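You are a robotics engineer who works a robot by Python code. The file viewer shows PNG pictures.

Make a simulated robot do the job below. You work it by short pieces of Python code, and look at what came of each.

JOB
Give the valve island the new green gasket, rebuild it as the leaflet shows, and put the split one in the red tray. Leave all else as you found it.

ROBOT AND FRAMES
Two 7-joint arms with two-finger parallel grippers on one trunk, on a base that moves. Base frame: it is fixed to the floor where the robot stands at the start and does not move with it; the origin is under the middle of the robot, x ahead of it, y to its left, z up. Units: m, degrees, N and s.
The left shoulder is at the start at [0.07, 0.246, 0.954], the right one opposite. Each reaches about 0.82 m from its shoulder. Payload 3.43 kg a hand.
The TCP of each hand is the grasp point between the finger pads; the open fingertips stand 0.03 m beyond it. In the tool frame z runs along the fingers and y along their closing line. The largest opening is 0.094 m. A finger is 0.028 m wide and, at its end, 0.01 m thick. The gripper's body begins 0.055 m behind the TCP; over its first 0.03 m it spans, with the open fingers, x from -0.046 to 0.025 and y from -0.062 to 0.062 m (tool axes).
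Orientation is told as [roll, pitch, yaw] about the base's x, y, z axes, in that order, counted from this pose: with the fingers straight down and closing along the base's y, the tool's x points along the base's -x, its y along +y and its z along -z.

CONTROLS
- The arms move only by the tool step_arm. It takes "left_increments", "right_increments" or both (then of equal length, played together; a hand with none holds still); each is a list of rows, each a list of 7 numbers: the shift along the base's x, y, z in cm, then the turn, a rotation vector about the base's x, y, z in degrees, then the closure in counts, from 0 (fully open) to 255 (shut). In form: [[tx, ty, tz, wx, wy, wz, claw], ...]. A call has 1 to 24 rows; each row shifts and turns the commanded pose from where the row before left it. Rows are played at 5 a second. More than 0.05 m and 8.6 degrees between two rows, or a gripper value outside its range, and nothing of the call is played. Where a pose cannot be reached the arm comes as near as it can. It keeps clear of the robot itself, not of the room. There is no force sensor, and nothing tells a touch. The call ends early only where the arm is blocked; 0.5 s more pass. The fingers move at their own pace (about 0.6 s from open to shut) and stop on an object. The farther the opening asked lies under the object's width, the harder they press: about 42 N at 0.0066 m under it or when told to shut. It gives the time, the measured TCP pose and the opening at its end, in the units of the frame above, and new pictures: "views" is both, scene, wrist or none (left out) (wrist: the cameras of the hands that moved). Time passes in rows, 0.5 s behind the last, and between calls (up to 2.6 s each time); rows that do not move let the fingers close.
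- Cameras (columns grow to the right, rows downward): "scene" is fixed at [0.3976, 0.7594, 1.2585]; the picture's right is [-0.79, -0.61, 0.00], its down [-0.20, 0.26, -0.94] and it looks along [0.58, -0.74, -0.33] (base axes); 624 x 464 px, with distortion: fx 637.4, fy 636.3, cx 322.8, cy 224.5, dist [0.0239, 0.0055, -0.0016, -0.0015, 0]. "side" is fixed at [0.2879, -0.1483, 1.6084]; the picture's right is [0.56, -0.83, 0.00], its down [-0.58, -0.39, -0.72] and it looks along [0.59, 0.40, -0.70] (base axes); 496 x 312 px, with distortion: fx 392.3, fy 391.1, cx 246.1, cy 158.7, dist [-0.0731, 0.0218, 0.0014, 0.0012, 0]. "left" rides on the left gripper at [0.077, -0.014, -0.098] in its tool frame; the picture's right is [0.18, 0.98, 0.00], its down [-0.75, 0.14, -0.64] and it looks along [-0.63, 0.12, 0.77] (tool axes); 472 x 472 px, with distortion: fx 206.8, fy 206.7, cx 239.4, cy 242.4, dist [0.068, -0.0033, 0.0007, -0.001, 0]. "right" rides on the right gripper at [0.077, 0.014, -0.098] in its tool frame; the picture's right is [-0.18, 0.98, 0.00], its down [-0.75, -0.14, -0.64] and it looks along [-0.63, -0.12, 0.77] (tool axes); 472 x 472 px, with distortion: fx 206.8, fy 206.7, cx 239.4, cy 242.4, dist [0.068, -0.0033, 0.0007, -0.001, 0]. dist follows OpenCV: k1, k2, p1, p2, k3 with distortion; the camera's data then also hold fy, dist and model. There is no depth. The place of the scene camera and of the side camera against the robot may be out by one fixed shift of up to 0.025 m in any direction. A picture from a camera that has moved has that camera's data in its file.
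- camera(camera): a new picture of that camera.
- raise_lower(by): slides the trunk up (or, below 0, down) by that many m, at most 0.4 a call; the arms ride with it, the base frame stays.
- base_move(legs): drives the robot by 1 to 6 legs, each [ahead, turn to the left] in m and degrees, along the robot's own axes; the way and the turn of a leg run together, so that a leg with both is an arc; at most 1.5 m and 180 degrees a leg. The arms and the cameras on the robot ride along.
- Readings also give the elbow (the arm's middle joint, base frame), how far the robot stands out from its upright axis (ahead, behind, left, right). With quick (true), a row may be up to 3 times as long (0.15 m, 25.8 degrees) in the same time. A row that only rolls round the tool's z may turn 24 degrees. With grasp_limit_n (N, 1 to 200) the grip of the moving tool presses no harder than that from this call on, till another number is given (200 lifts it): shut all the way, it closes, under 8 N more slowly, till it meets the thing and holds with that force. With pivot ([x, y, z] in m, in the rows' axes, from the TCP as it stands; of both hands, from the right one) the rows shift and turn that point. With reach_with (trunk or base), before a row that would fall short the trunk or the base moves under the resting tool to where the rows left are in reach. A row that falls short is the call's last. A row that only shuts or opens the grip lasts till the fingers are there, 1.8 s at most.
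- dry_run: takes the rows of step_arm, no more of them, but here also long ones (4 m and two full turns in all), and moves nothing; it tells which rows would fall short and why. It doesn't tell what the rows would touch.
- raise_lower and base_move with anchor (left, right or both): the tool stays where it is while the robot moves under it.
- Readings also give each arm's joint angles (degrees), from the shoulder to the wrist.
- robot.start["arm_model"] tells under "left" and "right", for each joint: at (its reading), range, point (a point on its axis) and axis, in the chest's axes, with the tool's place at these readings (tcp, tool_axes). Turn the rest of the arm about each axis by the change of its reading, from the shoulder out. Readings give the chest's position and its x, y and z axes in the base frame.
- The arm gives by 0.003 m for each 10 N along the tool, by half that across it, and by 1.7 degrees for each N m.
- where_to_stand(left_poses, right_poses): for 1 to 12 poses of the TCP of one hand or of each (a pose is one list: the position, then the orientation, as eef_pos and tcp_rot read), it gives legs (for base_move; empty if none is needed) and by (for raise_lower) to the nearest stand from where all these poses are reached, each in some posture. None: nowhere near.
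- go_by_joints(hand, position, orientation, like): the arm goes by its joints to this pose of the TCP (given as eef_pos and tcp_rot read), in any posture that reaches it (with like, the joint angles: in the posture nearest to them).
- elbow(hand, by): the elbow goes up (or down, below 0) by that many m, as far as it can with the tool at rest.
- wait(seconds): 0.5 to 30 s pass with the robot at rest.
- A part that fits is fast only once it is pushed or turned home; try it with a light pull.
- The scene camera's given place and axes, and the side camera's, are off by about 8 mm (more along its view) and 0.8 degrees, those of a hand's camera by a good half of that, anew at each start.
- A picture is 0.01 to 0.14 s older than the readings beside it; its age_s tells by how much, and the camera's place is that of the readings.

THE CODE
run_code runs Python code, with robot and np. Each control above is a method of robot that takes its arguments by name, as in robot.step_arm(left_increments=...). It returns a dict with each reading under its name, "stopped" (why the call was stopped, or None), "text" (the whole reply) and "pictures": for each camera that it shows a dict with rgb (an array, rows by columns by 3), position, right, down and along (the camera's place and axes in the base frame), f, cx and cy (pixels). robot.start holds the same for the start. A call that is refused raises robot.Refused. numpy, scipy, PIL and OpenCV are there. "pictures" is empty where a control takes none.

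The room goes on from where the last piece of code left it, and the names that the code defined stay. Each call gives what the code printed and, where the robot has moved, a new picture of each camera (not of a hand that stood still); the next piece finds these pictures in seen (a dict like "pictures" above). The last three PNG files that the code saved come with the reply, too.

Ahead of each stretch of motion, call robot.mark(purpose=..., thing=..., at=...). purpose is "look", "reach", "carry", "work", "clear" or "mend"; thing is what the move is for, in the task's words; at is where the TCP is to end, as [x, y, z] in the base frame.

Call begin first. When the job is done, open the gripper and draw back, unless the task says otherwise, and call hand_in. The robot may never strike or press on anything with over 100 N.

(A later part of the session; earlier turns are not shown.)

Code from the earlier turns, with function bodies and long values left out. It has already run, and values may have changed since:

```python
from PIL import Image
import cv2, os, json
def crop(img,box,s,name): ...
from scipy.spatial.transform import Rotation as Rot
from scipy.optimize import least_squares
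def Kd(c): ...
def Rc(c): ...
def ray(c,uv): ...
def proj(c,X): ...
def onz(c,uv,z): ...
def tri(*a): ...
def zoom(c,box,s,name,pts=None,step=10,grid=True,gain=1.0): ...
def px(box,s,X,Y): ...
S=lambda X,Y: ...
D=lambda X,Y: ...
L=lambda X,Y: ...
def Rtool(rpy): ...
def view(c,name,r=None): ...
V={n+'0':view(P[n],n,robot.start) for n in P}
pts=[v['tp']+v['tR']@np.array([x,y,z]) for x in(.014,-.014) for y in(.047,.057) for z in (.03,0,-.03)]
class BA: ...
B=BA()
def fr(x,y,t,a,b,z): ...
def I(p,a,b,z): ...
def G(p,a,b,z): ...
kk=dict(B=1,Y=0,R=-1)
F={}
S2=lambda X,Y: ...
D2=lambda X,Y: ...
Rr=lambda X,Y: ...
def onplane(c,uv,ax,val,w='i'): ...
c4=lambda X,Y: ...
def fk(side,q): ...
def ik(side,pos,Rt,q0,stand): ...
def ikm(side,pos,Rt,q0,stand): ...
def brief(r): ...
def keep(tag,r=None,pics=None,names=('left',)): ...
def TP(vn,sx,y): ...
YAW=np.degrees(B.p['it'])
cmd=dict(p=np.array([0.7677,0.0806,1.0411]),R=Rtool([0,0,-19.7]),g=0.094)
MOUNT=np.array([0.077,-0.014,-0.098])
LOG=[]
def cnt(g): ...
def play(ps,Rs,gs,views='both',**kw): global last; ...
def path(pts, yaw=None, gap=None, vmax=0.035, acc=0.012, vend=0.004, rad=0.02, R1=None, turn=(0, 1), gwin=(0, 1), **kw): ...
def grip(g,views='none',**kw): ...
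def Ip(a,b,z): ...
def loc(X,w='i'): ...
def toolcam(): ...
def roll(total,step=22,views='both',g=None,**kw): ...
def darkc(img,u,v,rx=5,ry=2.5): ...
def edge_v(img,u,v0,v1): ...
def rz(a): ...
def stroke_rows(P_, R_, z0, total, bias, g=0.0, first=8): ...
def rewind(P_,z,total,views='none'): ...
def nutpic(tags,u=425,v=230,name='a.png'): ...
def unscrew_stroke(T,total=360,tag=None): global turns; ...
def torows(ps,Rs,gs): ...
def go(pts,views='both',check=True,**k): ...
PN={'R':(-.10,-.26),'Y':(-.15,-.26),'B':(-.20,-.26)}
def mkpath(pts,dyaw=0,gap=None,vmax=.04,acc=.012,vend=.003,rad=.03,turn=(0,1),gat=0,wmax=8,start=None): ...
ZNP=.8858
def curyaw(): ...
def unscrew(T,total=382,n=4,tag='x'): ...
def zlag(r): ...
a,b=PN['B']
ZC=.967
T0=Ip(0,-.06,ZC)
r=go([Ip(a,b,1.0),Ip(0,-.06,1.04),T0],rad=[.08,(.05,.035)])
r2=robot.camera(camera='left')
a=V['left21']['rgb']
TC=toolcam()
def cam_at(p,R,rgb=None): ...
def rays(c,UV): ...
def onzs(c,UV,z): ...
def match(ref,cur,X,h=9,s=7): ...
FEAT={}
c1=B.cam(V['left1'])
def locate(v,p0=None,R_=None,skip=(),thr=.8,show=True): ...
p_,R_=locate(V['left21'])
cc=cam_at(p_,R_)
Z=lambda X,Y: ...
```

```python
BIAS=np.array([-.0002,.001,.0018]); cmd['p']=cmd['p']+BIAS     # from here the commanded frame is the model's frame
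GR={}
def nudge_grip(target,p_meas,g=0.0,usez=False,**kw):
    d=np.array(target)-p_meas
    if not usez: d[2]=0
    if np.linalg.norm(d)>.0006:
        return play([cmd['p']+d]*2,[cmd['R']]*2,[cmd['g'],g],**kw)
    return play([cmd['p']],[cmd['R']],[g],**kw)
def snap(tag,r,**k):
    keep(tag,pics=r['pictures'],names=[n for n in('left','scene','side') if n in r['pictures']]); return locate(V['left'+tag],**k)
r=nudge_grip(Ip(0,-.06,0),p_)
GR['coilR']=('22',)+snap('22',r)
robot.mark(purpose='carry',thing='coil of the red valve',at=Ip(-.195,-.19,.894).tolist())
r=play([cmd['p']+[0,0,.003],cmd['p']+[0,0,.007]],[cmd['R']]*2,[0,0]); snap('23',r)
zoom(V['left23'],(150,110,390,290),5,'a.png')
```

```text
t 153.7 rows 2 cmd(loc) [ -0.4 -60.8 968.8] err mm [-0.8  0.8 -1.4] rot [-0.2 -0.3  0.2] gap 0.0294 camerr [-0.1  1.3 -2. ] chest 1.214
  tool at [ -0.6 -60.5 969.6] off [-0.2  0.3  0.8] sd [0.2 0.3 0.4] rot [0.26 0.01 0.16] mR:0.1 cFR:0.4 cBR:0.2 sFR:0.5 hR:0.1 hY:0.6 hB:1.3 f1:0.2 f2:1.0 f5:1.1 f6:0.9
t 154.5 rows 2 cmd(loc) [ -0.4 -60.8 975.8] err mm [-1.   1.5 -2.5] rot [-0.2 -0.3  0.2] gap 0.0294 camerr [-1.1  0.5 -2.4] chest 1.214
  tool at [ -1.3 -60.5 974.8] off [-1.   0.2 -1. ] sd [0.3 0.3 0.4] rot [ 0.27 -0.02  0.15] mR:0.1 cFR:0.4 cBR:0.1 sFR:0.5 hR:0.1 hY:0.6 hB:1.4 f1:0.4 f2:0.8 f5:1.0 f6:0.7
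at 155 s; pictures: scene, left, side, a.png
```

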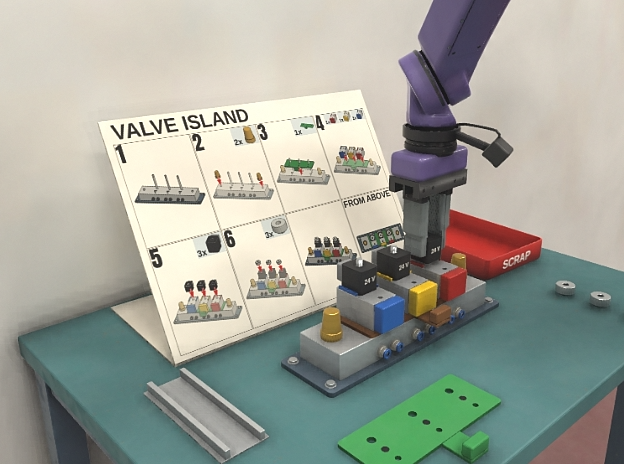

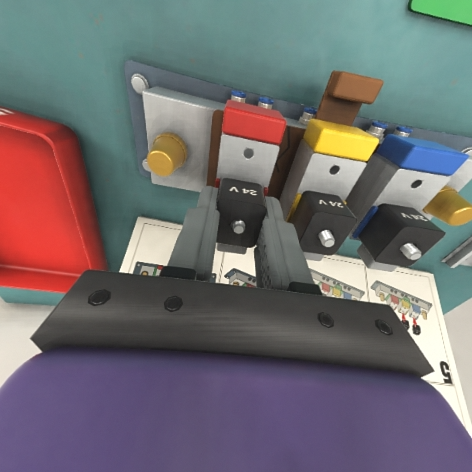

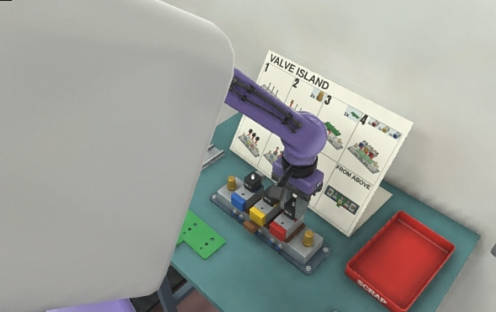

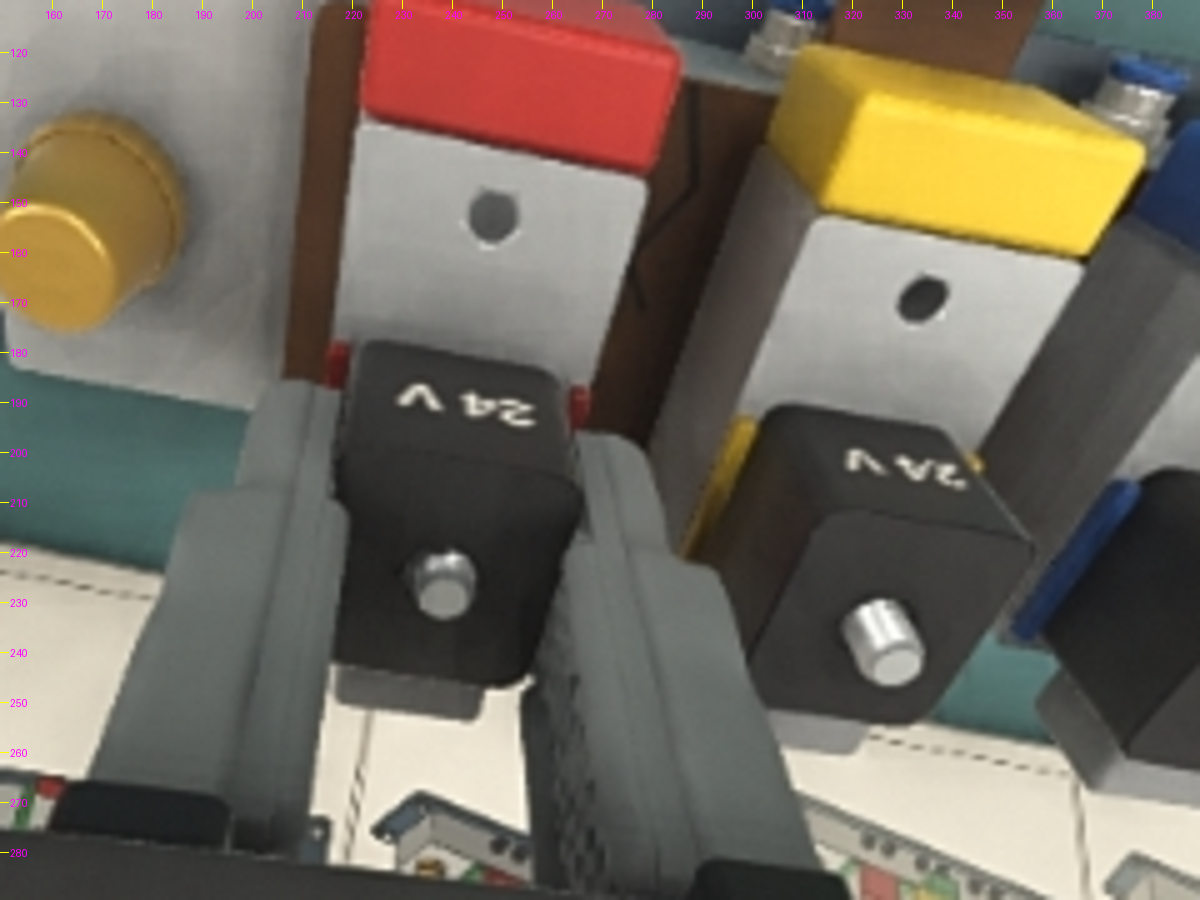

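```python
PC={'R':(-.195,-.19),'Y':(-.195,-.12),'B':(-.195,-.05)}
PK={}
def park_coil(k,tag):
    a,b=PC[k]; zp=GR['coil'+k][1][2]-.9263+.8495
    robot.mark(purpose='carry',thing='coil',at=Ip(a,b,zp).tolist())
    p=cmd['p'].copy(); p[2]=1.045
    r=go([p,Ip(a,b,1.0),Ip(a,b,zp)],rad=[(.025,.05),.06],vmax=.035)
    keep(tag,pics=r['pictures'],names=('left','scene')); PK['coil'+k]=(tag,cmd['p'].copy())
    robot.mark(purpose='clear',thing='coil',at=Ip(a,b,zp).tolist())
    return grip(.044)
def reach_coil(k,tag):
    b=kk[k]*.06; T=Ip(0,b,.969); p=cmd['p'].copy(); p[2]=1.0
    robot.mark(purpose='reach',thing='coil',at=T.tolist())
    r=go([p,Ip(0,b,1.04),T],rad=[.06,(.05,.035)]); return snap(tag,r)
park_coil('R','24')
p_,R_=reach_coil('Y','25')
zoom(V['left24'],(150,110,390,290),4,'a.png')
```

```text
t 158.0 rows 15 cmd(loc) [-195.  -190.   892.8] err mm [-0.8 -1.1 -1.2] rot [-0.2 -0.3  0.2] gap 0.0294 camerr [-2.1 -0.6 -3.1] chest 1.214
t 158.5 rows 1 cmd(loc) [-195.  -190.   892.8] err mm [-2.1 -0.2 -1. ] rot [-0.2 -0.3  0.2] gap 0.0444 chest 1.214
t 162.1 rows 15 cmd(loc) [  0.   0. 969.] err mm [-1.4 -3.1 -1.1] rot [-0.2 -0.3  0.2] gap 0.0444 camerr [-0.7 -2.4 -2.9] chest 1.213
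  tool at [  0.2  -2.4 968.7] off [ 0.2 -2.4 -0.3] sd [0.2 0.2 0.3] rot [-0.1   0.04  0.13] mL:0.2 cFL:0.5 cBR:0.4 sFL:0.9 hR:0.3 hY:0.2 hB:0.1 f2:2.5 f5:0.6 f6:0.3
at 162 s; pictures: scene, left, side, a.png
```

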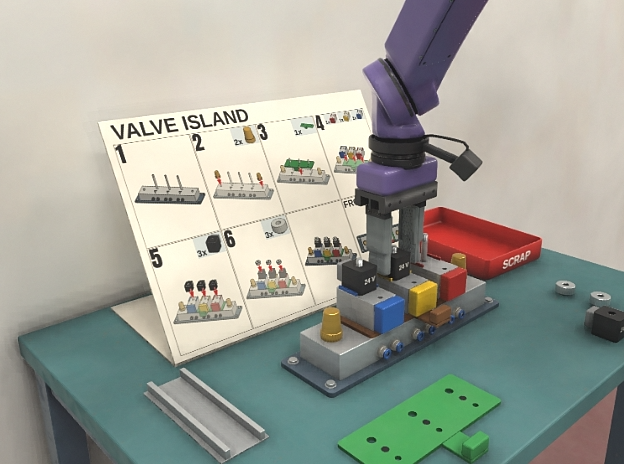

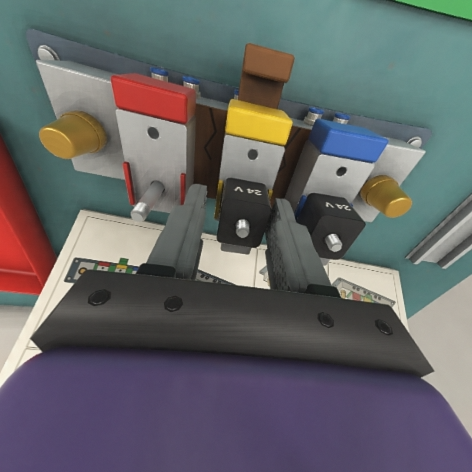

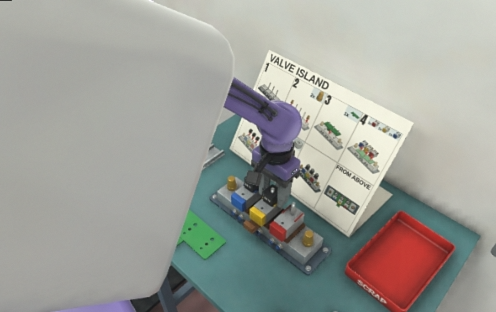

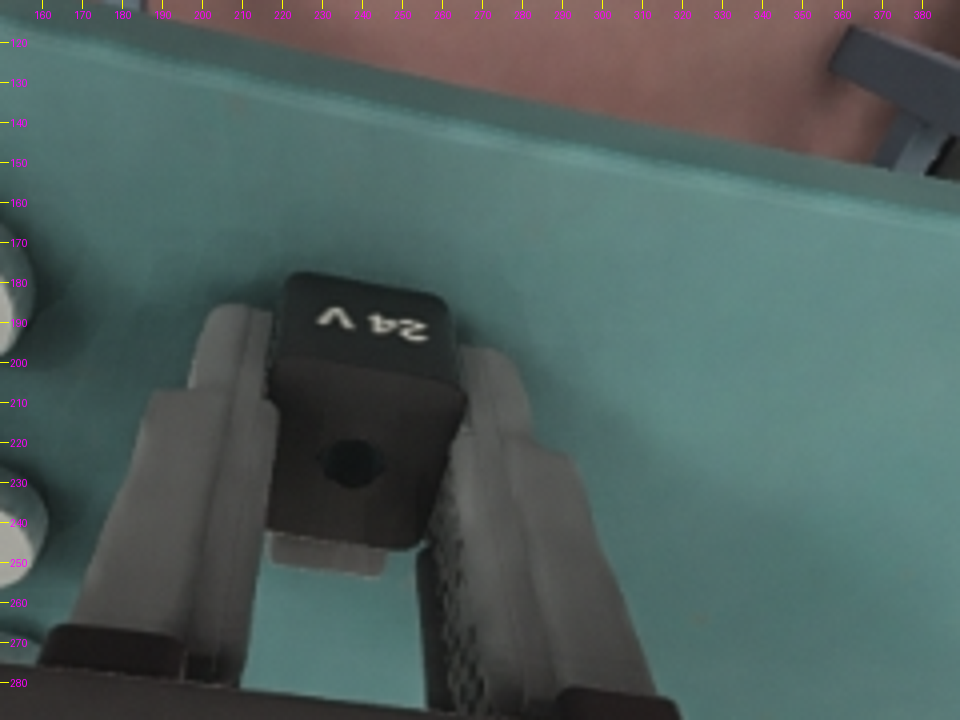

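```python
r=nudge_grip(Ip(0,0,0),p_); GR['coilY']=('26',)+snap('26',r); assert .028<r['left_finger_gap']<.031
park_coil('Y','27')
p_,R_=reach_coil('B','28')
assert np.linalg.norm((p_-Ip(0,.06,0))[:2])<.005
r=nudge_grip(Ip(0,.06,0),p_); GR['coilB']=('29',)+snap('29',r); assert .028<r['left_finger_gap']<.031
park_coil('B','30')
Image.fromarray(np.hstack([cv2.resize(V['left'+t]['rgb'][165:265,195:285],None,fx=4,fy=4,interpolation=cv2.INTER_CUBIC) for t in('26','27','29','30')])).save('a.png')
```

```text
t 162.9 rows 2 cmd(loc) [ -0.2   2.4 969. ] err mm [-1.1 -1.3 -0.7] rot [-0.2 -0.3  0.2] gap 0.0296 camerr [ 0.1 -2.4 -1.5] chest 1.213
  tool at [ -0.2   0.3 969.2] off [-0.  -2.1  0.2] sd [0.2 0.2 0.3] rot [-0.01  0.08  0.15] mL:0.1 cFL:0.6 cBR:0.4 sFL:0.4 hR:0.3 hY:0.2 hB:0.1 f2:2.4 f5:1.1 f6:0.5
t 166.4 rows 15 cmd(loc) [-195.  -120.   892.4] err mm [-0.1 -0.3 -1.1] rot [-0.2 -0.3  0.2] gap 0.0295 camerr [-1.2 -0.5 -3.1] chest 1.213
t 166.9 rows 1 cmd(loc) [-195.  -120.   892.4] err mm [ 0.1 -0.5 -1.2] rot [-0.2 -0.3  0.2] gap 0.0442 chest 1.213
t 170.4 rows 15 cmd(loc) [ -0.  60. 969.] err mm [-1.1  1.1  0.4] rot [-0.1 -0.2  0.2] gap 0.0442 camerr [-0.5 -0.3 -2.2] chest 1.214
  tool at [ -0.3  60.5 968.8] off [-0.3  0.5 -0.2] sd [0.2 0.2 0.3] rot [0.04 0.07 0.09] mL:0.3 sFL:0.2 hR:0.1 hY:0.1 hB:0.1
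t 171.6 rows 2 cmd(loc) [  0.3  59.5 969. ] err mm [-1.7  1.1  0.1] rot [-0.2 -0.2  0.2] gap 0.0291 camerr [-1.1 -0.3 -2.6] chest 1.214
  tool at [ -0.5  59.9 968. ] off [-0.8  0.5 -1. ] sd [0.2 0.2 0.3] rot [0.04 0.08 0.12] mL:0.4 sFL:0.2 hR:0.2 hY:0.1 hB:0.2
t 175.1 rows 15 cmd(loc) [-195.   -50.   891.2] err mm [ 0.9 -0.5 -0.4] rot [-0.2 -0.2  0.2] gap 0.0291 camerr [ 0.8 -0.4 -2.8] chest 1.213
t 175.7 rows 1 cmd(loc) [-195.   -50.   891.2] err mm [ 0.9 -0.5 -0.6] rot [-0.1 -0.2  0.2] gap 0.0443 chest 1.213
at 176 s; pictures: scene, left, side, a.png
```

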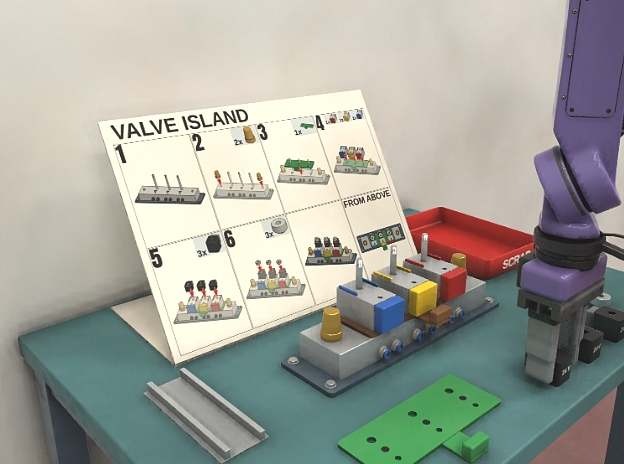

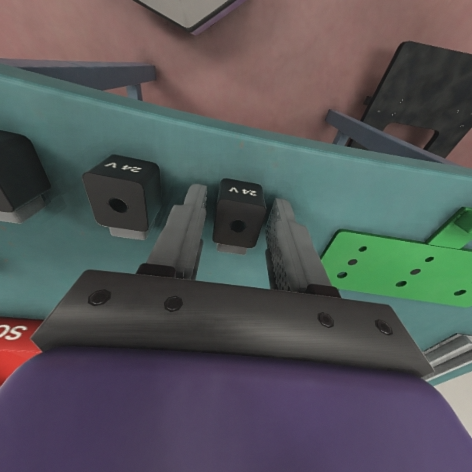

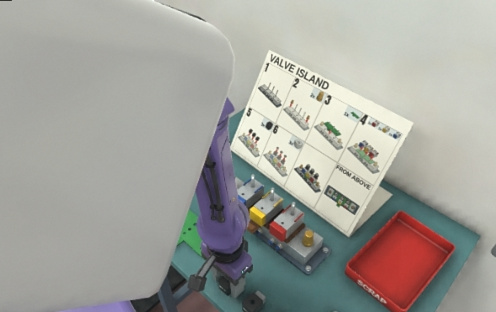

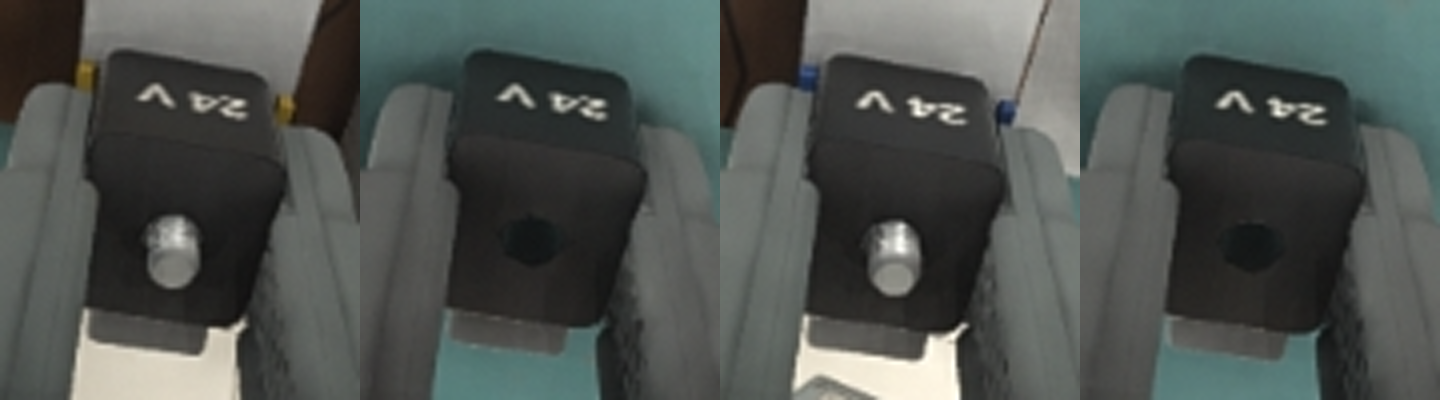

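```python
keep('30b',names=('left','scene','side'))
def shift(a,b,box,s=6):
    x0,y0,x1,y1=box; T=a[y0:y1,x0:x1].astype(np.float32); Wn=b[y0-s:y1+s,x0-s:x1+s].astype(np.float32)
    M=cv2.matchTemplate(Wn,T,cv2.TM_CCOEFF_NORMED); j,i=np.unravel_index(M.argmax(),M.shape)
    if i in(0,2*s) or j in(0,2*s): return None
    sub=lambda a,b,c:(a-c)/(2*(a-2*b+c))
    return np.array([i-s+sub(*M[j,i-1:i+2]),j-s+sub(*M[j-1:j+2,i]),M[j,i]])
print('coil text shift on release',shift(V['left30']['rgb'],V['left30b']['rgb'],(226,184,260,198)),'neighbour',shift(V['left30']['rgb'],V['left30b']['rgb'],(108,158,145,178)))
AV=-.016; ZV=.939
def reach_valve(k,tag):
    b=kk[k]*.06; T=Ip(AV,b,ZV); p=cmd['p'].copy(); p[2]=.99
    robot.mark(purpose='reach',thing={'R':'red','Y':'yellow','B':'blue'}[k]+' valve',at=T.tolist())
    r=go([p,Ip(AV,b,1.035),T],rad=[.05,(.04,.03)],gap=.048); return snap(tag,r,skip=[ 'h'+j for j in 'RYB' if 'valve'+j in PK])
p_,R_=reach_valve('R','31')
zoom(V['left31'],(150,110,390,290),5,'a.png')
```

```text
coil text shift on release [ 0.1235 -0.3974  0.9031] neighbour [-0.2423  0.0474  0.9859]
t 178.8 rows 13 cmd(loc) [-16. -60. 939.] err mm [-0.8 -0.8  0.7] rot [-0.1 -0.2  0.2] gap 0.0484 camerr [ 0.5 -0.6 -2.1] chest 1.213
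  tool at [-16.6 -60.1 939.4] off [-0.6 -0.1  0.4] sd [0.3 0.3 0.5] rot [ 0.12 -0.06 -0.01] sFR:0.9 hR:0.6 hY:0.8 hB:1.0 f1:1.1 f2:1.3 f6:2.8
at 179 s; pictures: scene, left, side, a.png
```

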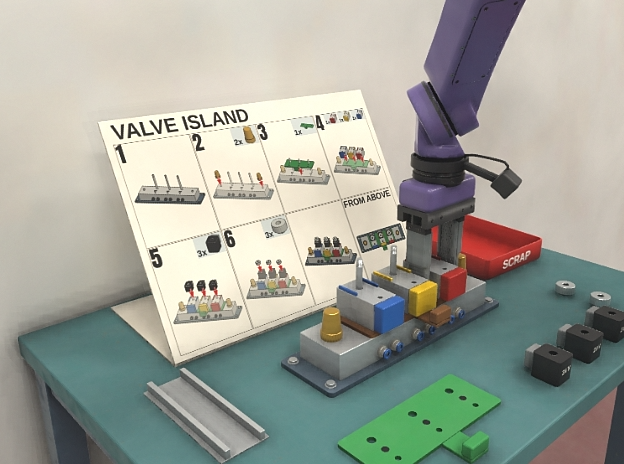

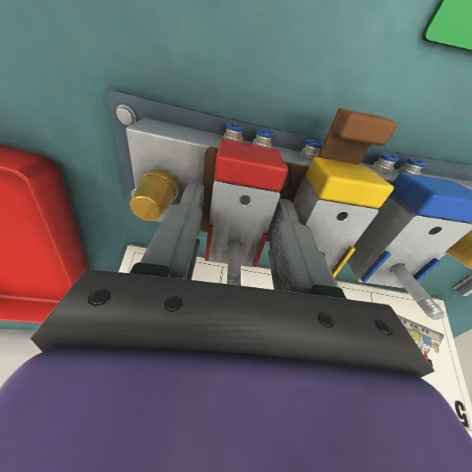

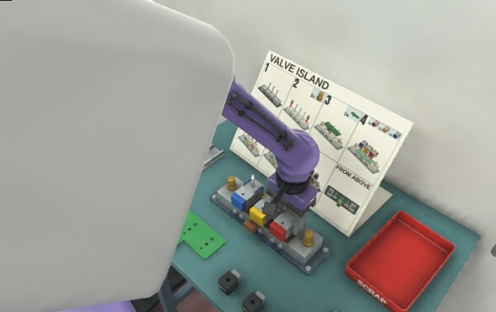

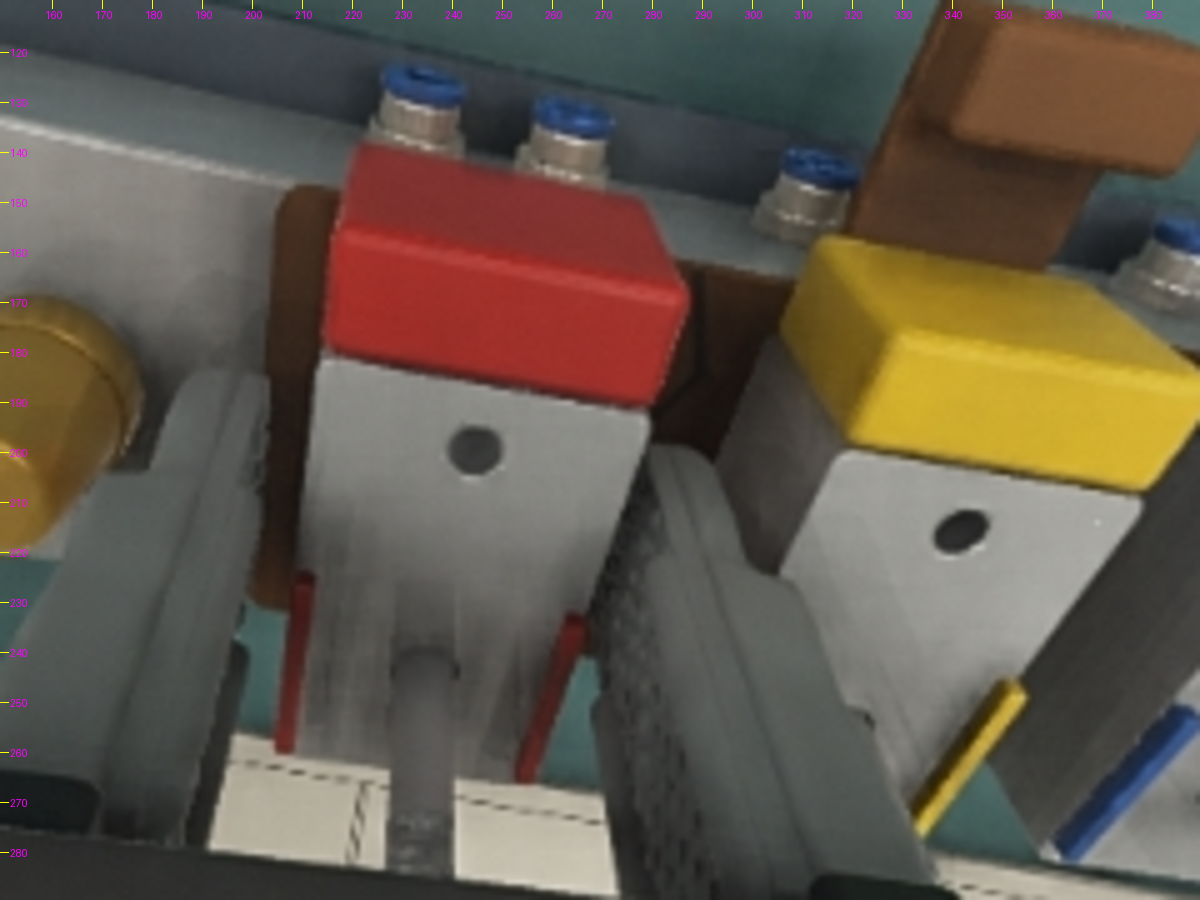

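```python
r=grip(0.0,views='both'); GR['valveR']=('32',)+snap('32',r)
PV={'R':(-.116,-.19),'Y':(-.116,-.12),'B':(-.116,-.05)}
robot.mark(purpose='carry',thing='red valve',at=Ip(*PV['R'],.897).tolist())
r=play([cmd['p']+[0,0,.003],cmd['p']+[0,0,.007]],[cmd['R']]*2,[0,0]); snap('33',r,skip=['hR'])
print(shift(V['left32']['rgb'],V['left33']['rgb'],(234,189,254,209)))
```

```text
t 179.9 rows 1 cmd(loc) [-16. -60. 939.] err mm [-0.8 -0.5  0.4] rot [-0.1  0.1  0.3] gap 0.0377 camerr [ 0.7 -0.2 -2.3] chest 1.213
  tool at [-16.6 -59.7 938.7] off [-0.6  0.3 -0.3] sd [0.2 0.2 0.4] rot [-0.26  0.03 -0.07] sFR:0.8 hR:0.1 hY:0.5 hB:0.2 f1:1.1 f2:0.6
t 180.7 rows 2 cmd(loc) [-16. -60. 946.] err mm [-1.5 -0.7 -1.3] rot [0.  0.1 0.3] gap 0.0377 camerr [-0.3 -1.1 -4.9] chest 1.213
  tool at [-16.8 -60.2 944.8] off [-0.8 -0.2 -1.2] sd [0.3 0.3 0.4] rot [ 0.14  0.05 -0.05] sFR:0.3 hY:1.3 hB:1.9 f1:0.3 f2:0.6 f5:2.2 f6:2.2
[-0.0148  0.0224  0.9992]
at 181 s; pictures: scene, left, side
```

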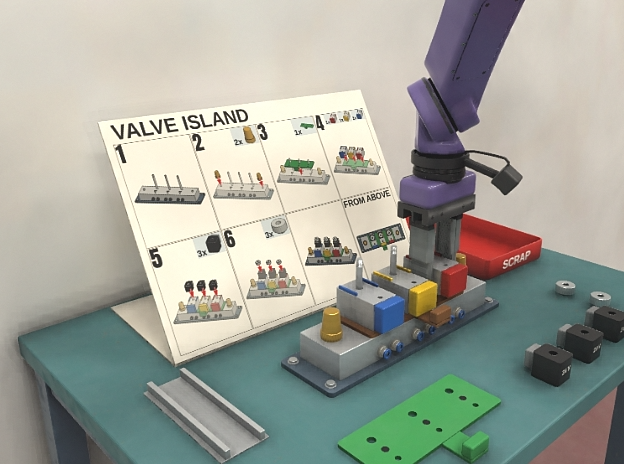

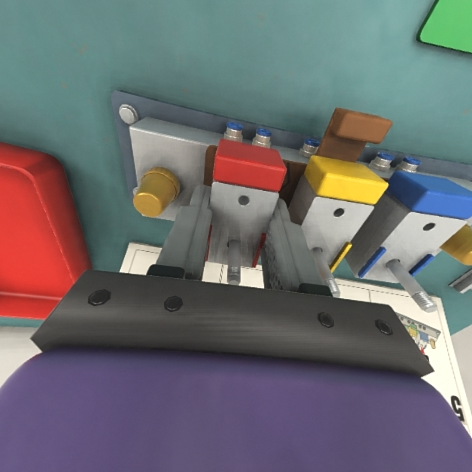

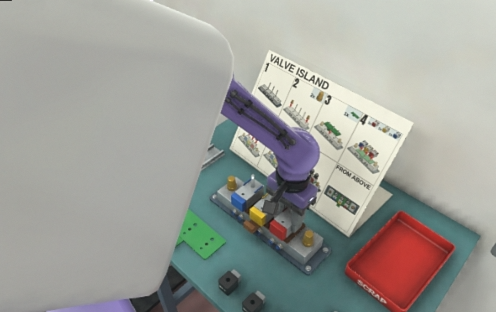

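```python
def mkpath(pts,dyaw=0,gap=None,vmax=.04,acc=.012,vend=.003,rad=.03,turn=(0,1),gat=0,wmax=8,slow0=None,slow1=None):
    st=cmd
    W=[st['p']]+[np.array(p,float) for p in pts]; Q=[W[0]]
    for i in range(1,len(W)-1):
        a,b=W[i-1]-W[i],W[i+1]-W[i]; la,lb=np.linalg.norm(a),np.linalg.norm(b); rr=rad[i-1] if isinstance(rad,list) else rad
        ra,rb=(rr if isinstance(rr,tuple) else (rr,rr))
        A=W[i]+a/la*min(ra,la*(.5 if i>1 else 1)); Cc=W[i]+b/lb*min(rb,lb*(.5 if i<len(W)-2 else 1))
        Q+=[(1-t)**2*A+2*t*(1-t)*W[i]+t*t*Cc for t in np.linspace(0,1,15)]
    Q=np.array(Q+[W[-1]]); s=np.r_[0,np.cumsum(np.linalg.norm(np.diff(Q,axis=0),axis=1)+1e-9)]; Ln=s[-1]
    x=np.linspace(0,Ln,600); v=np.minimum(vmax,np.minimum(np.sqrt((acc/2)**2+2*acc*x),np.sqrt(vend**2+2*acc*.5*(Ln-x))))
    if slow0: v=np.minimum(v,np.sqrt(slow0[1]**2+2*acc*np.maximum(0,x-slow0[0])))
    if slow1: v=np.minimum(v,np.sqrt(slow1[1]**2+2*acc*np.maximum(0,Ln-slow1[0]-x)))
    t0,t1=turn[0]*Ln,turn[1]*Ln
    if abs(dyaw)>1:
        vt=(t1-t0)*wmax/abs(dyaw); dist=np.maximum(0,np.maximum(t0-x,x-t1)); v=np.minimum(v,np.sqrt(vt**2+2*acc*dist))
    T=np.r_[0,np.cumsum(np.diff(x)/((v[1:]+v[:-1])/2))]; n=max(1,int(np.ceil(T[-1]))); ss=np.interp(np.arange(1,n+1)/n*T[-1],T,x)
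    ps=[np.array([np.interp(u,s,Q[:,k]) for k in range(3)]) for u in ss]
    Rs=[rz(dyaw*np.clip((u-t0)/(t1-t0),0,1))@st['R'] for u in ss]
    gs=[gap if (gap is not None and u/Ln>=gat) else st['g'] for u in ss]
    return ps,Rs,gs
NM={'R':'red','Y':'yellow','B':'blue'}
def park_valve(k,tag):
    a,b=PV[k]; zp=GR['valve'+k][1][2]-.8905+.8485
    robot.mark(purpose='carry',thing=NM[k]+' valve',at=Ip(a,b,zp).tolist())
    p=cmd['p'].copy(); p[2]=1.055
    r=go([p,Ip(a,b,1.03),Ip(a,b,zp)],rad=[(.025,.05),.06],vmax=.035,slow0=(1.02-cmd['p'][2],.016))
    keep(tag,pics=r['pictures'],names=('left','scene')); PK['valve'+k]=(tag,cmd['p'].copy())
    robot.mark(purpose='clear',thing=NM[k]+' valve',at=Ip(a,b,zp).tolist())
    r=grip(.048,views='both'); keep(tag+'b',pics=r['pictures'],names=('left','scene'))
    print('  shift on release',shift(V['left'+tag]['rgb'],V['left'+tag+'b']['rgb'],(234,189,254,209)))
park_valve('R','34')
p_,R_=reach_valve('Y','35')
zoom(V['left35'],(20,90,460,320),3.4,'a.png'); zoom(V['scene35'],(400,220,500,320),9,'b.png')
```

```text
t 184.5 rows 17 cmd(loc) [-116.  -190.   896.7] err mm [-0.3  0.1 -1. ] rot [-0.1  0.1  0.3] gap 0.0377 camerr [-0.6 -0.1 -1.3] chest 1.214
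t 185.1 rows 1 cmd(loc) [-116.  -190.   896.7] err mm [-0.1 -0.  -1.1] rot [-0.1  0.1  0.3] gap 0.0477 camerr [-0.5 -0.2 -1.4] chest 1.214
  shift on release [ 0.9487 -1.9796  0.9926]
t 188.3 rows 14 cmd(loc) [-16.  -0. 939.] err mm [-2.  -0.6 -0.2] rot [0.  0.1 0.3] gap 0.0477 camerr [ 0.1 -1.  -1.4] chest 1.213
  tool at [-16.6  -1.4 939.7] off [-0.6 -1.4  0.7] sd [0.2 0.2 0.2] rot [-0.02 -0.17 -0.05] mL:0.2 cBR:1.1 sFR:0.3 hY:0.1 hB:0.3 f5:0.4 f6:0.6
at 188 s; pictures: scene, left, side, a.png, b.png
```

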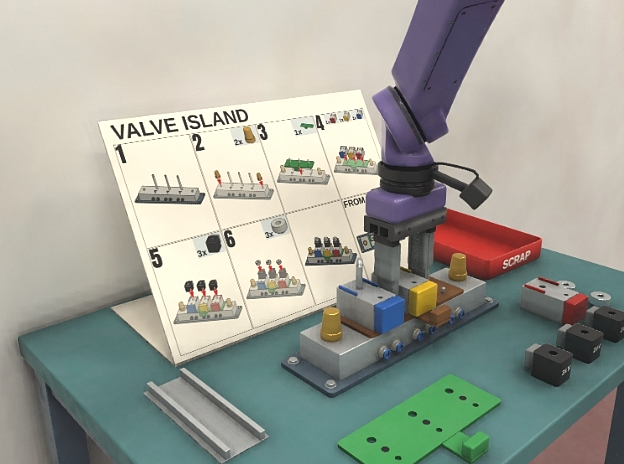

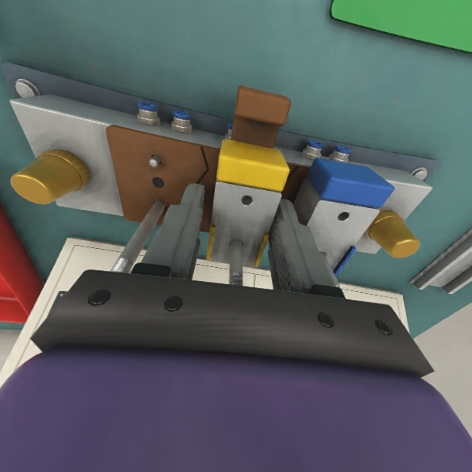

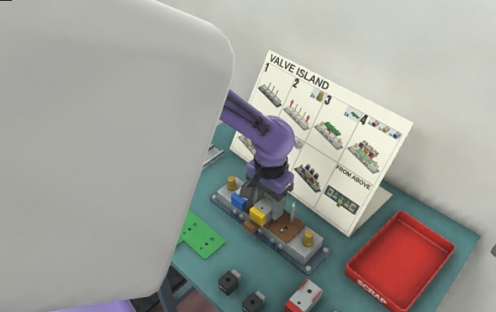

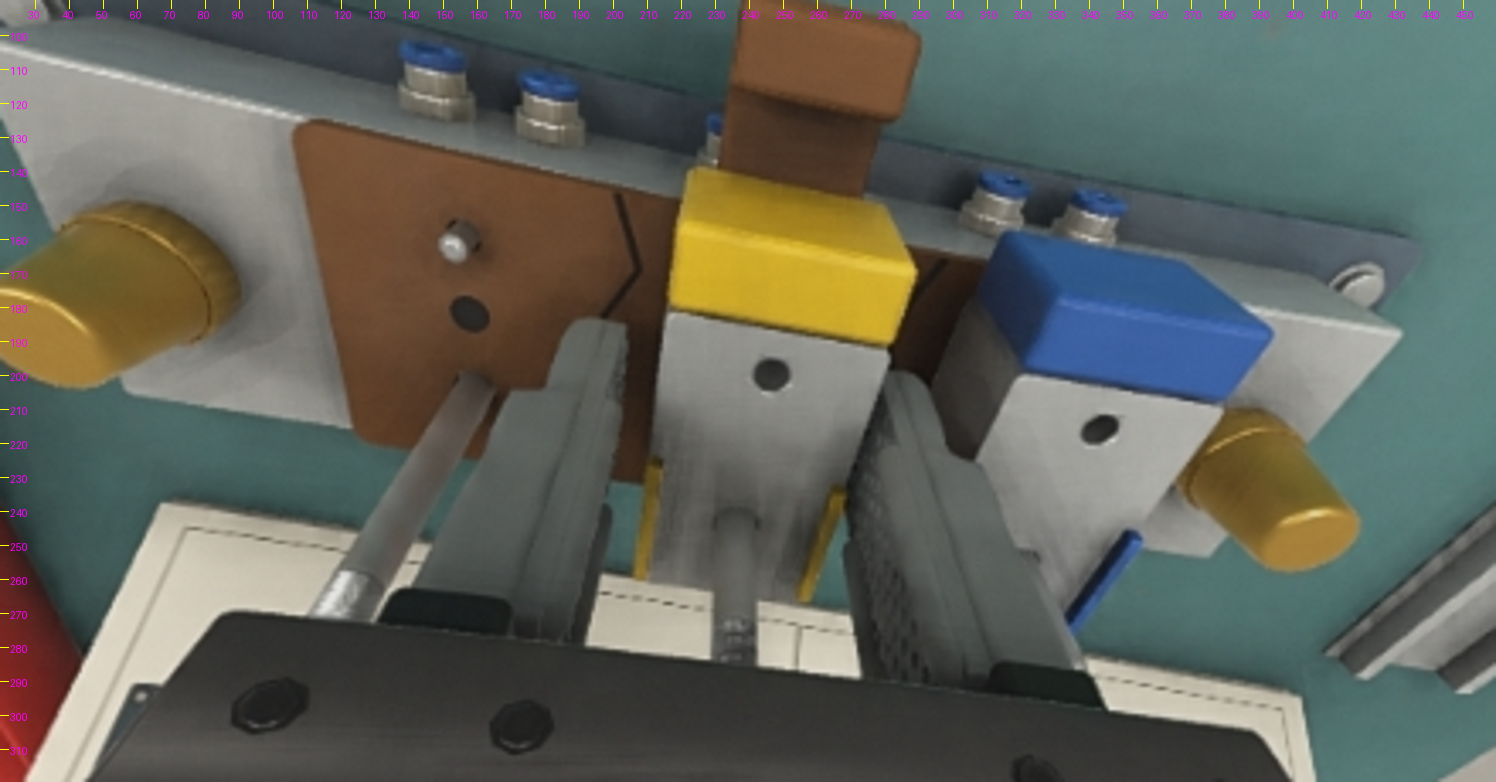

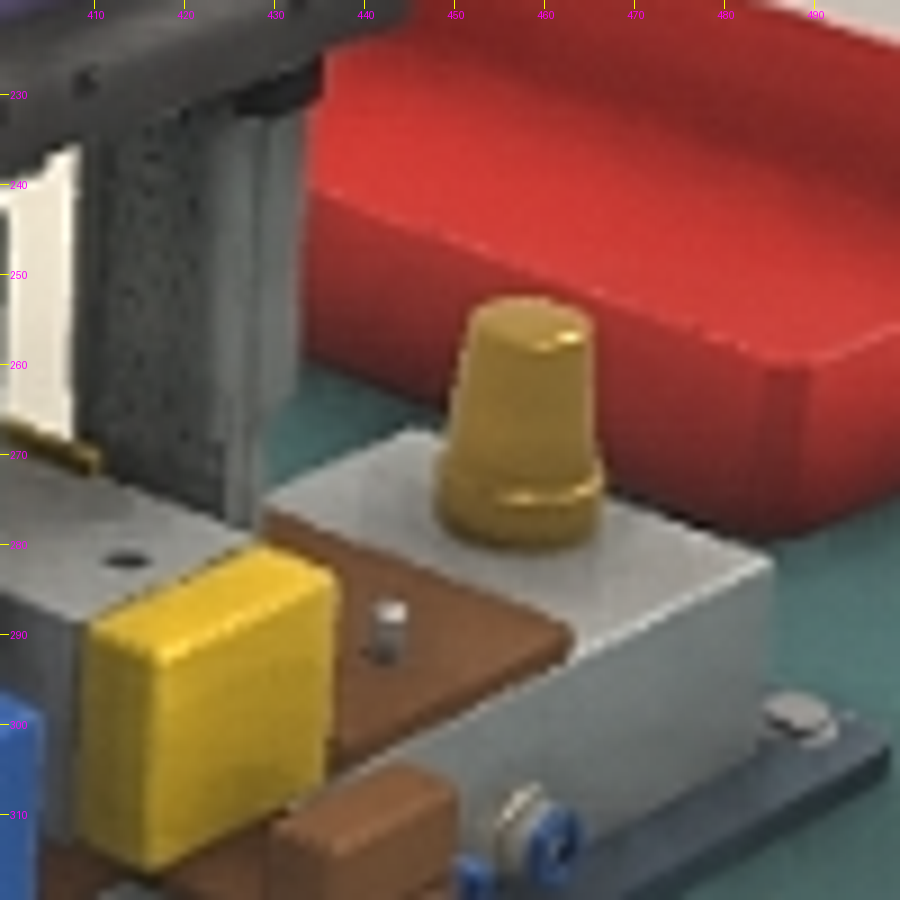

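```python
def park_valve(k,tag):
    a,b=PV[k]; zp=GR['valve'+k][1][2]-.0447
    robot.mark(purpose='carry',thing=NM[k]+' valve',at=Ip(a,b,zp).tolist())
    p=cmd['p'].copy(); p[2]=1.055
    r=go([p,Ip(a,b,1.03),Ip(a,b,zp)],rad=[(.025,.05),.06],vmax=.035,slow0=(1.02-cmd['p'][2],.016))
    keep(tag,pics=r['pictures'],names=('left','scene')); PK['valve'+k]=(tag,cmd['p'].copy())
    robot.mark(purpose='clear',thing=NM[k]+' valve',at=Ip(a,b,zp).tolist())
    r=grip(.048,views='both'); keep(tag+'b',pics=r['pictures'],names=('left','scene'))
    print('  shift on release',shift(V['left'+tag]['rgb'],V['left'+tag+'b']['rgb'],(234,189,254,209)))
r=nudge_grip(Ip(AV,0,0),p_); GR['valveY']=('36',)+snap('36',r,skip=['hR']); assert .036<r['left_finger_gap']<.039
park_valve('Y','37')
p_,R_=reach_valve('B','38')
zoom(V['left38'],(20,90,460,320),3.4,'a.png')
```

```text
t 189.6 rows 2 cmd(loc) [-15.4   1.4 939. ] err mm [-1.3 -0.7 -1.3] rot [-0.1  0.1  0.3] gap 0.0378 camerr [ 0.  -1.7 -1. ] chest 1.213
  tool at [-15.8   0.5 938.9] off [-0.5 -1.  -0.1] sd [0.2 0.2 0.2] rot [-0.06 -0.13 -0.04] mL:0.3 cBR:0.9 sFR:0.3 hY:0.0 hB:0.2 f5:0.7 f6:0.8
t 193.6 rows 17 cmd(loc) [-116.  -120.   894.2] err mm [ 0.4 -0.4  0.1] rot [-0.1  0.1  0.3] gap 0.0378 camerr [-0.6 -0.1 -1.9] chest 1.214
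t 194.3 rows 1 cmd(loc) [-116.  -120.   894.2] err mm [ 0.3  0.4 -2. ] rot [0.  0.1 0.3] gap 0.0478 camerr [-0.4  0.1 -3.3] chest 1.213
  shift on release [0.2384 1.7485 0.9825]
t 197.5 rows 14 cmd(loc) [-16.  60. 939.] err mm [-2.2  0.2 -0.7] rot [0.  0.2 0.2] gap 0.0478 camerr [-1.7 -0.1 -2.2] chest 1.212
  tool at [-17.1  56.8 941.4] off [-1.1 -3.2  2.4] sd [0.3 0.3 0.8] rot [-0.02 -0.02  0.5 ] mL:0.6 cFL:1.3 f5:0.2 f6:0.6
at 198 s; pictures: scene, left, side, a.png
```

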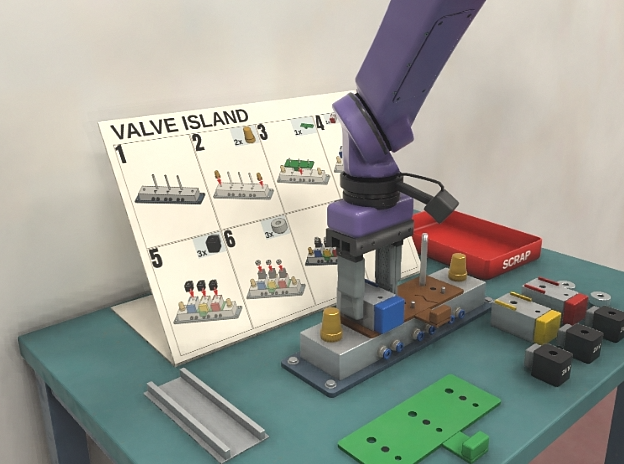

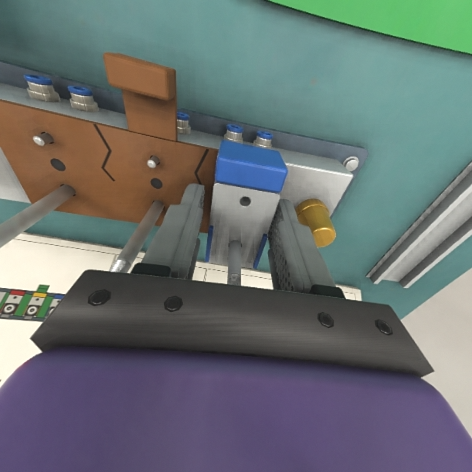

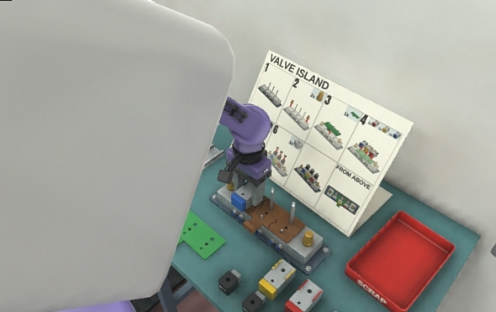

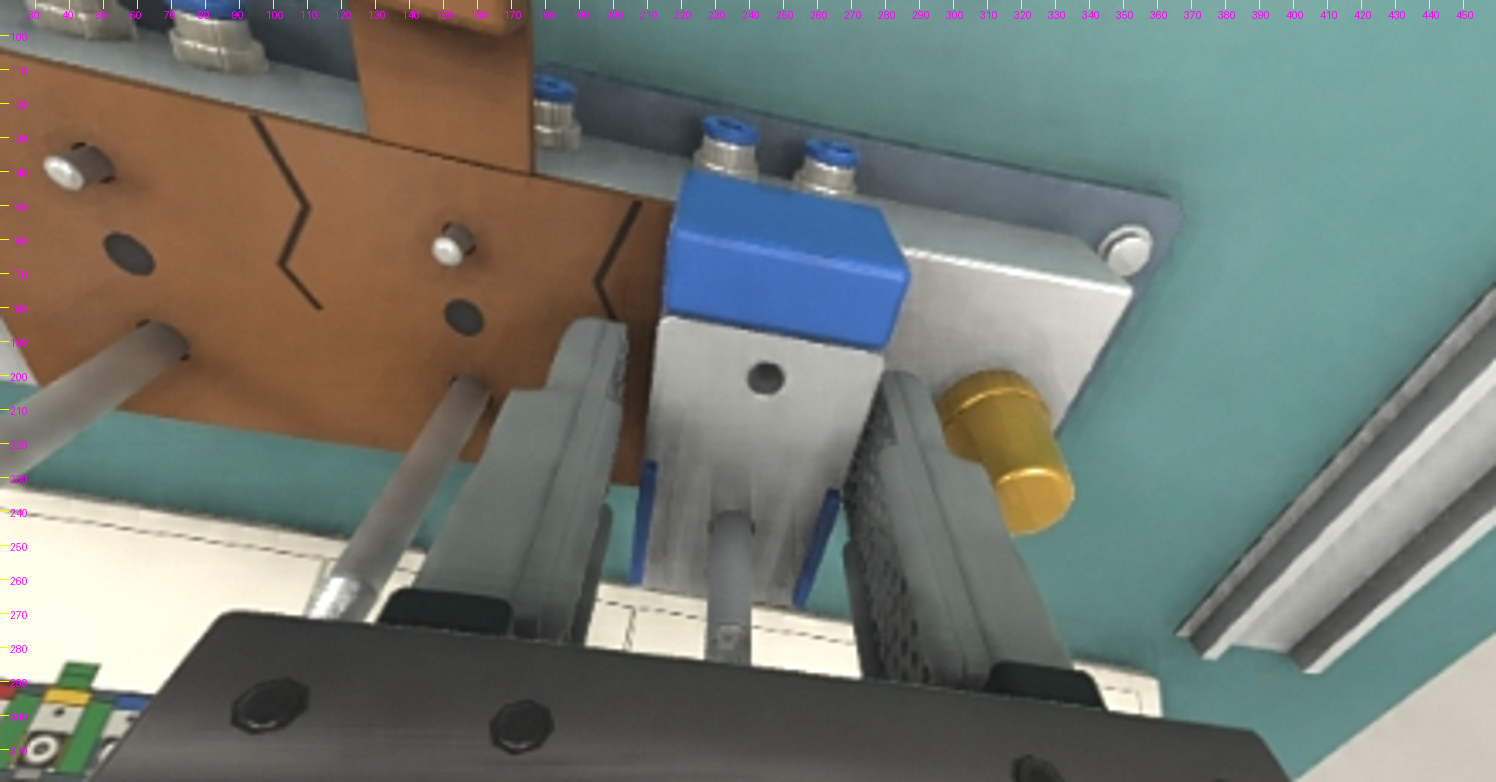

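```python
r=grip(0.0,views='both'); keep('39',pics=r['pictures'],names=('left','scene')); assert .036<r['left_finger_gap']<.039
GR['valveB']=('39',Ip(-.0172,.06,.9397),cmd['R'])
park_valve('B','40')
for t in('32','34','36','37','39','40'): print(t,darkc(V['left'+t]['rgb'],244,199.5,8,8))
zoom(V['scene40b'],(335,225,505,350),8,'a.png')
```

```text
t 198.7 rows 1 cmd(loc) [-16.  60. 939.] err mm [-1.4  0.2 -0.9] rot [-0.2  0.2  0.2] gap 0.0378 camerr [-1.7  0.7 -2.6] chest 1.212
t 202.6 rows 17 cmd(loc) [-116.  -50.  895.] err mm [-0.7 -1.6 -1.9] rot [0.  0.1 0.2] gap 0.0378 camerr [-0.5 -1.6 -2.6] chest 1.213
t 203.1 rows 1 cmd(loc) [-116.  -50.  895.] err mm [-0.3 -1.7 -2. ] rot [0.  0.1 0.3] gap 0.0478 camerr [-0.3 -1.7 -2.8] chest 1.213
  shift on release [ 0.2193 -0.0239  0.9927]
32 [243.3371 199.6725]
34 [243.1266 199.8534]
36 [243.6248 198.3029]
37 [243.3976 198.5556]
39 [243.0158 200.9563]
40 [242.8689 201.056 ]
at 203 s; pictures: scene, left, side, a.png
```

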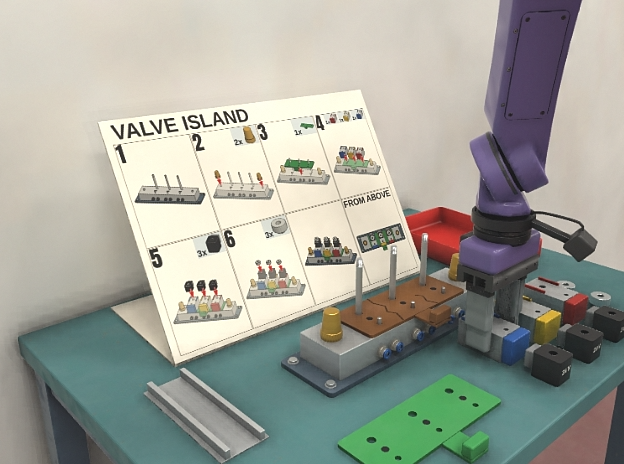

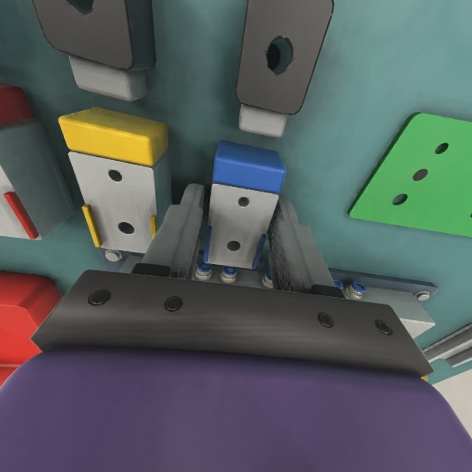

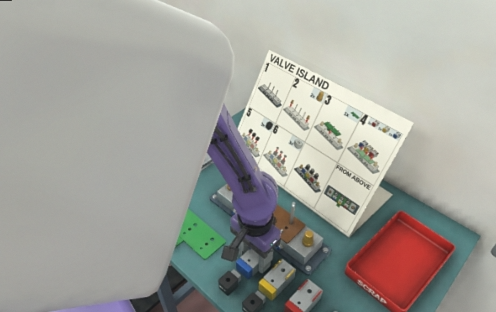

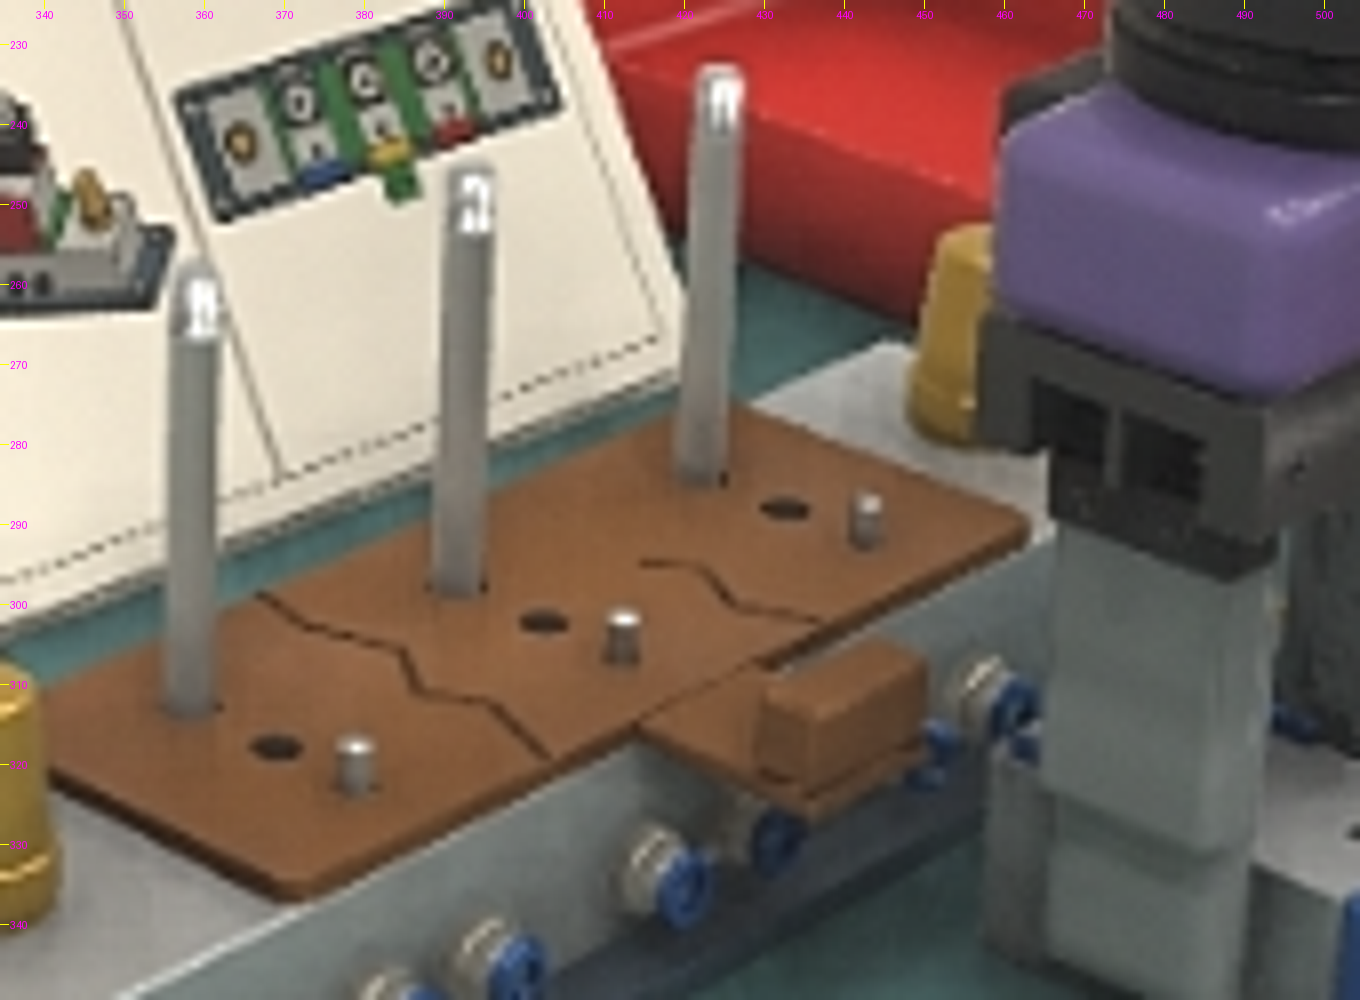

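```python
AK=-.0757; ZK=.9242
T=Ip(AK,0,ZK); p=cmd['p'].copy(); p[2]=.975
robot.mark(purpose='reach',thing='split gasket',at=T.tolist())
r=go([p,Ip(AK,0,.985),T],dyaw=90,turn=(.2,.78),wmax=14,rad=[(.04,.03),(.03,.03)],gap=.026,gat=.25); brief(r)
keep('41',pics=r['pictures'],names=('left','scene','side'))
cc=cam_at(cmd['p'],cmd['R'])
pts=[Ip(a,b,.891) for a in(0,-.0179,-.034) for b in(-.06,0,.06)]+[Ip(a,b,.905) for a in(-.0815,-.070) for b in(-.014,.014)]+[Ip(0,b,.9648) for b in(-.06,0,.06)]
zoom(V['left41'],(0,20,300,300),4,'a.png',pts=proj(cc,pts)); zoom(V['scene41'],(400,270,480,340),10,'b.png')
```

```text
t 206.0 rows 12 cmd(loc) [-75.7  -0.  924.2] err mm [-1.5 -1.   0.7] rot [-0.1  0.   0.4] gap 0.0263 camerr [ 0.4 -0.8 -0.8] chest 1.214
t 206.0 stopped None L [0.7142, 0.1468, 0.9249] [0.0, 0.1, 81.1] gap 0.0263 q [139.9, 15.0, -9.1, 114.5, -5.9, -27.7, 102.9] chest [0.1901, -0.032, 1.214]
Traceback (most recent call last):
  File "code44", line 6, in <module>
    keep('41',pics=r['pictures'],names=('left','scene','side'))
    ~~~~^^^^^^^^^^^^^^^^^^^^^^^^^^^^^^^^^^^^^^^^^^^^^^^^^^^^^^^
  File "code11", line 5, in keep
    for n in names: V[n+tag]=view(pics[n],n,r)
                                  ~~~~^^^
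KeyError: 'side'
at 206 s; pictures: scene, left, side
```

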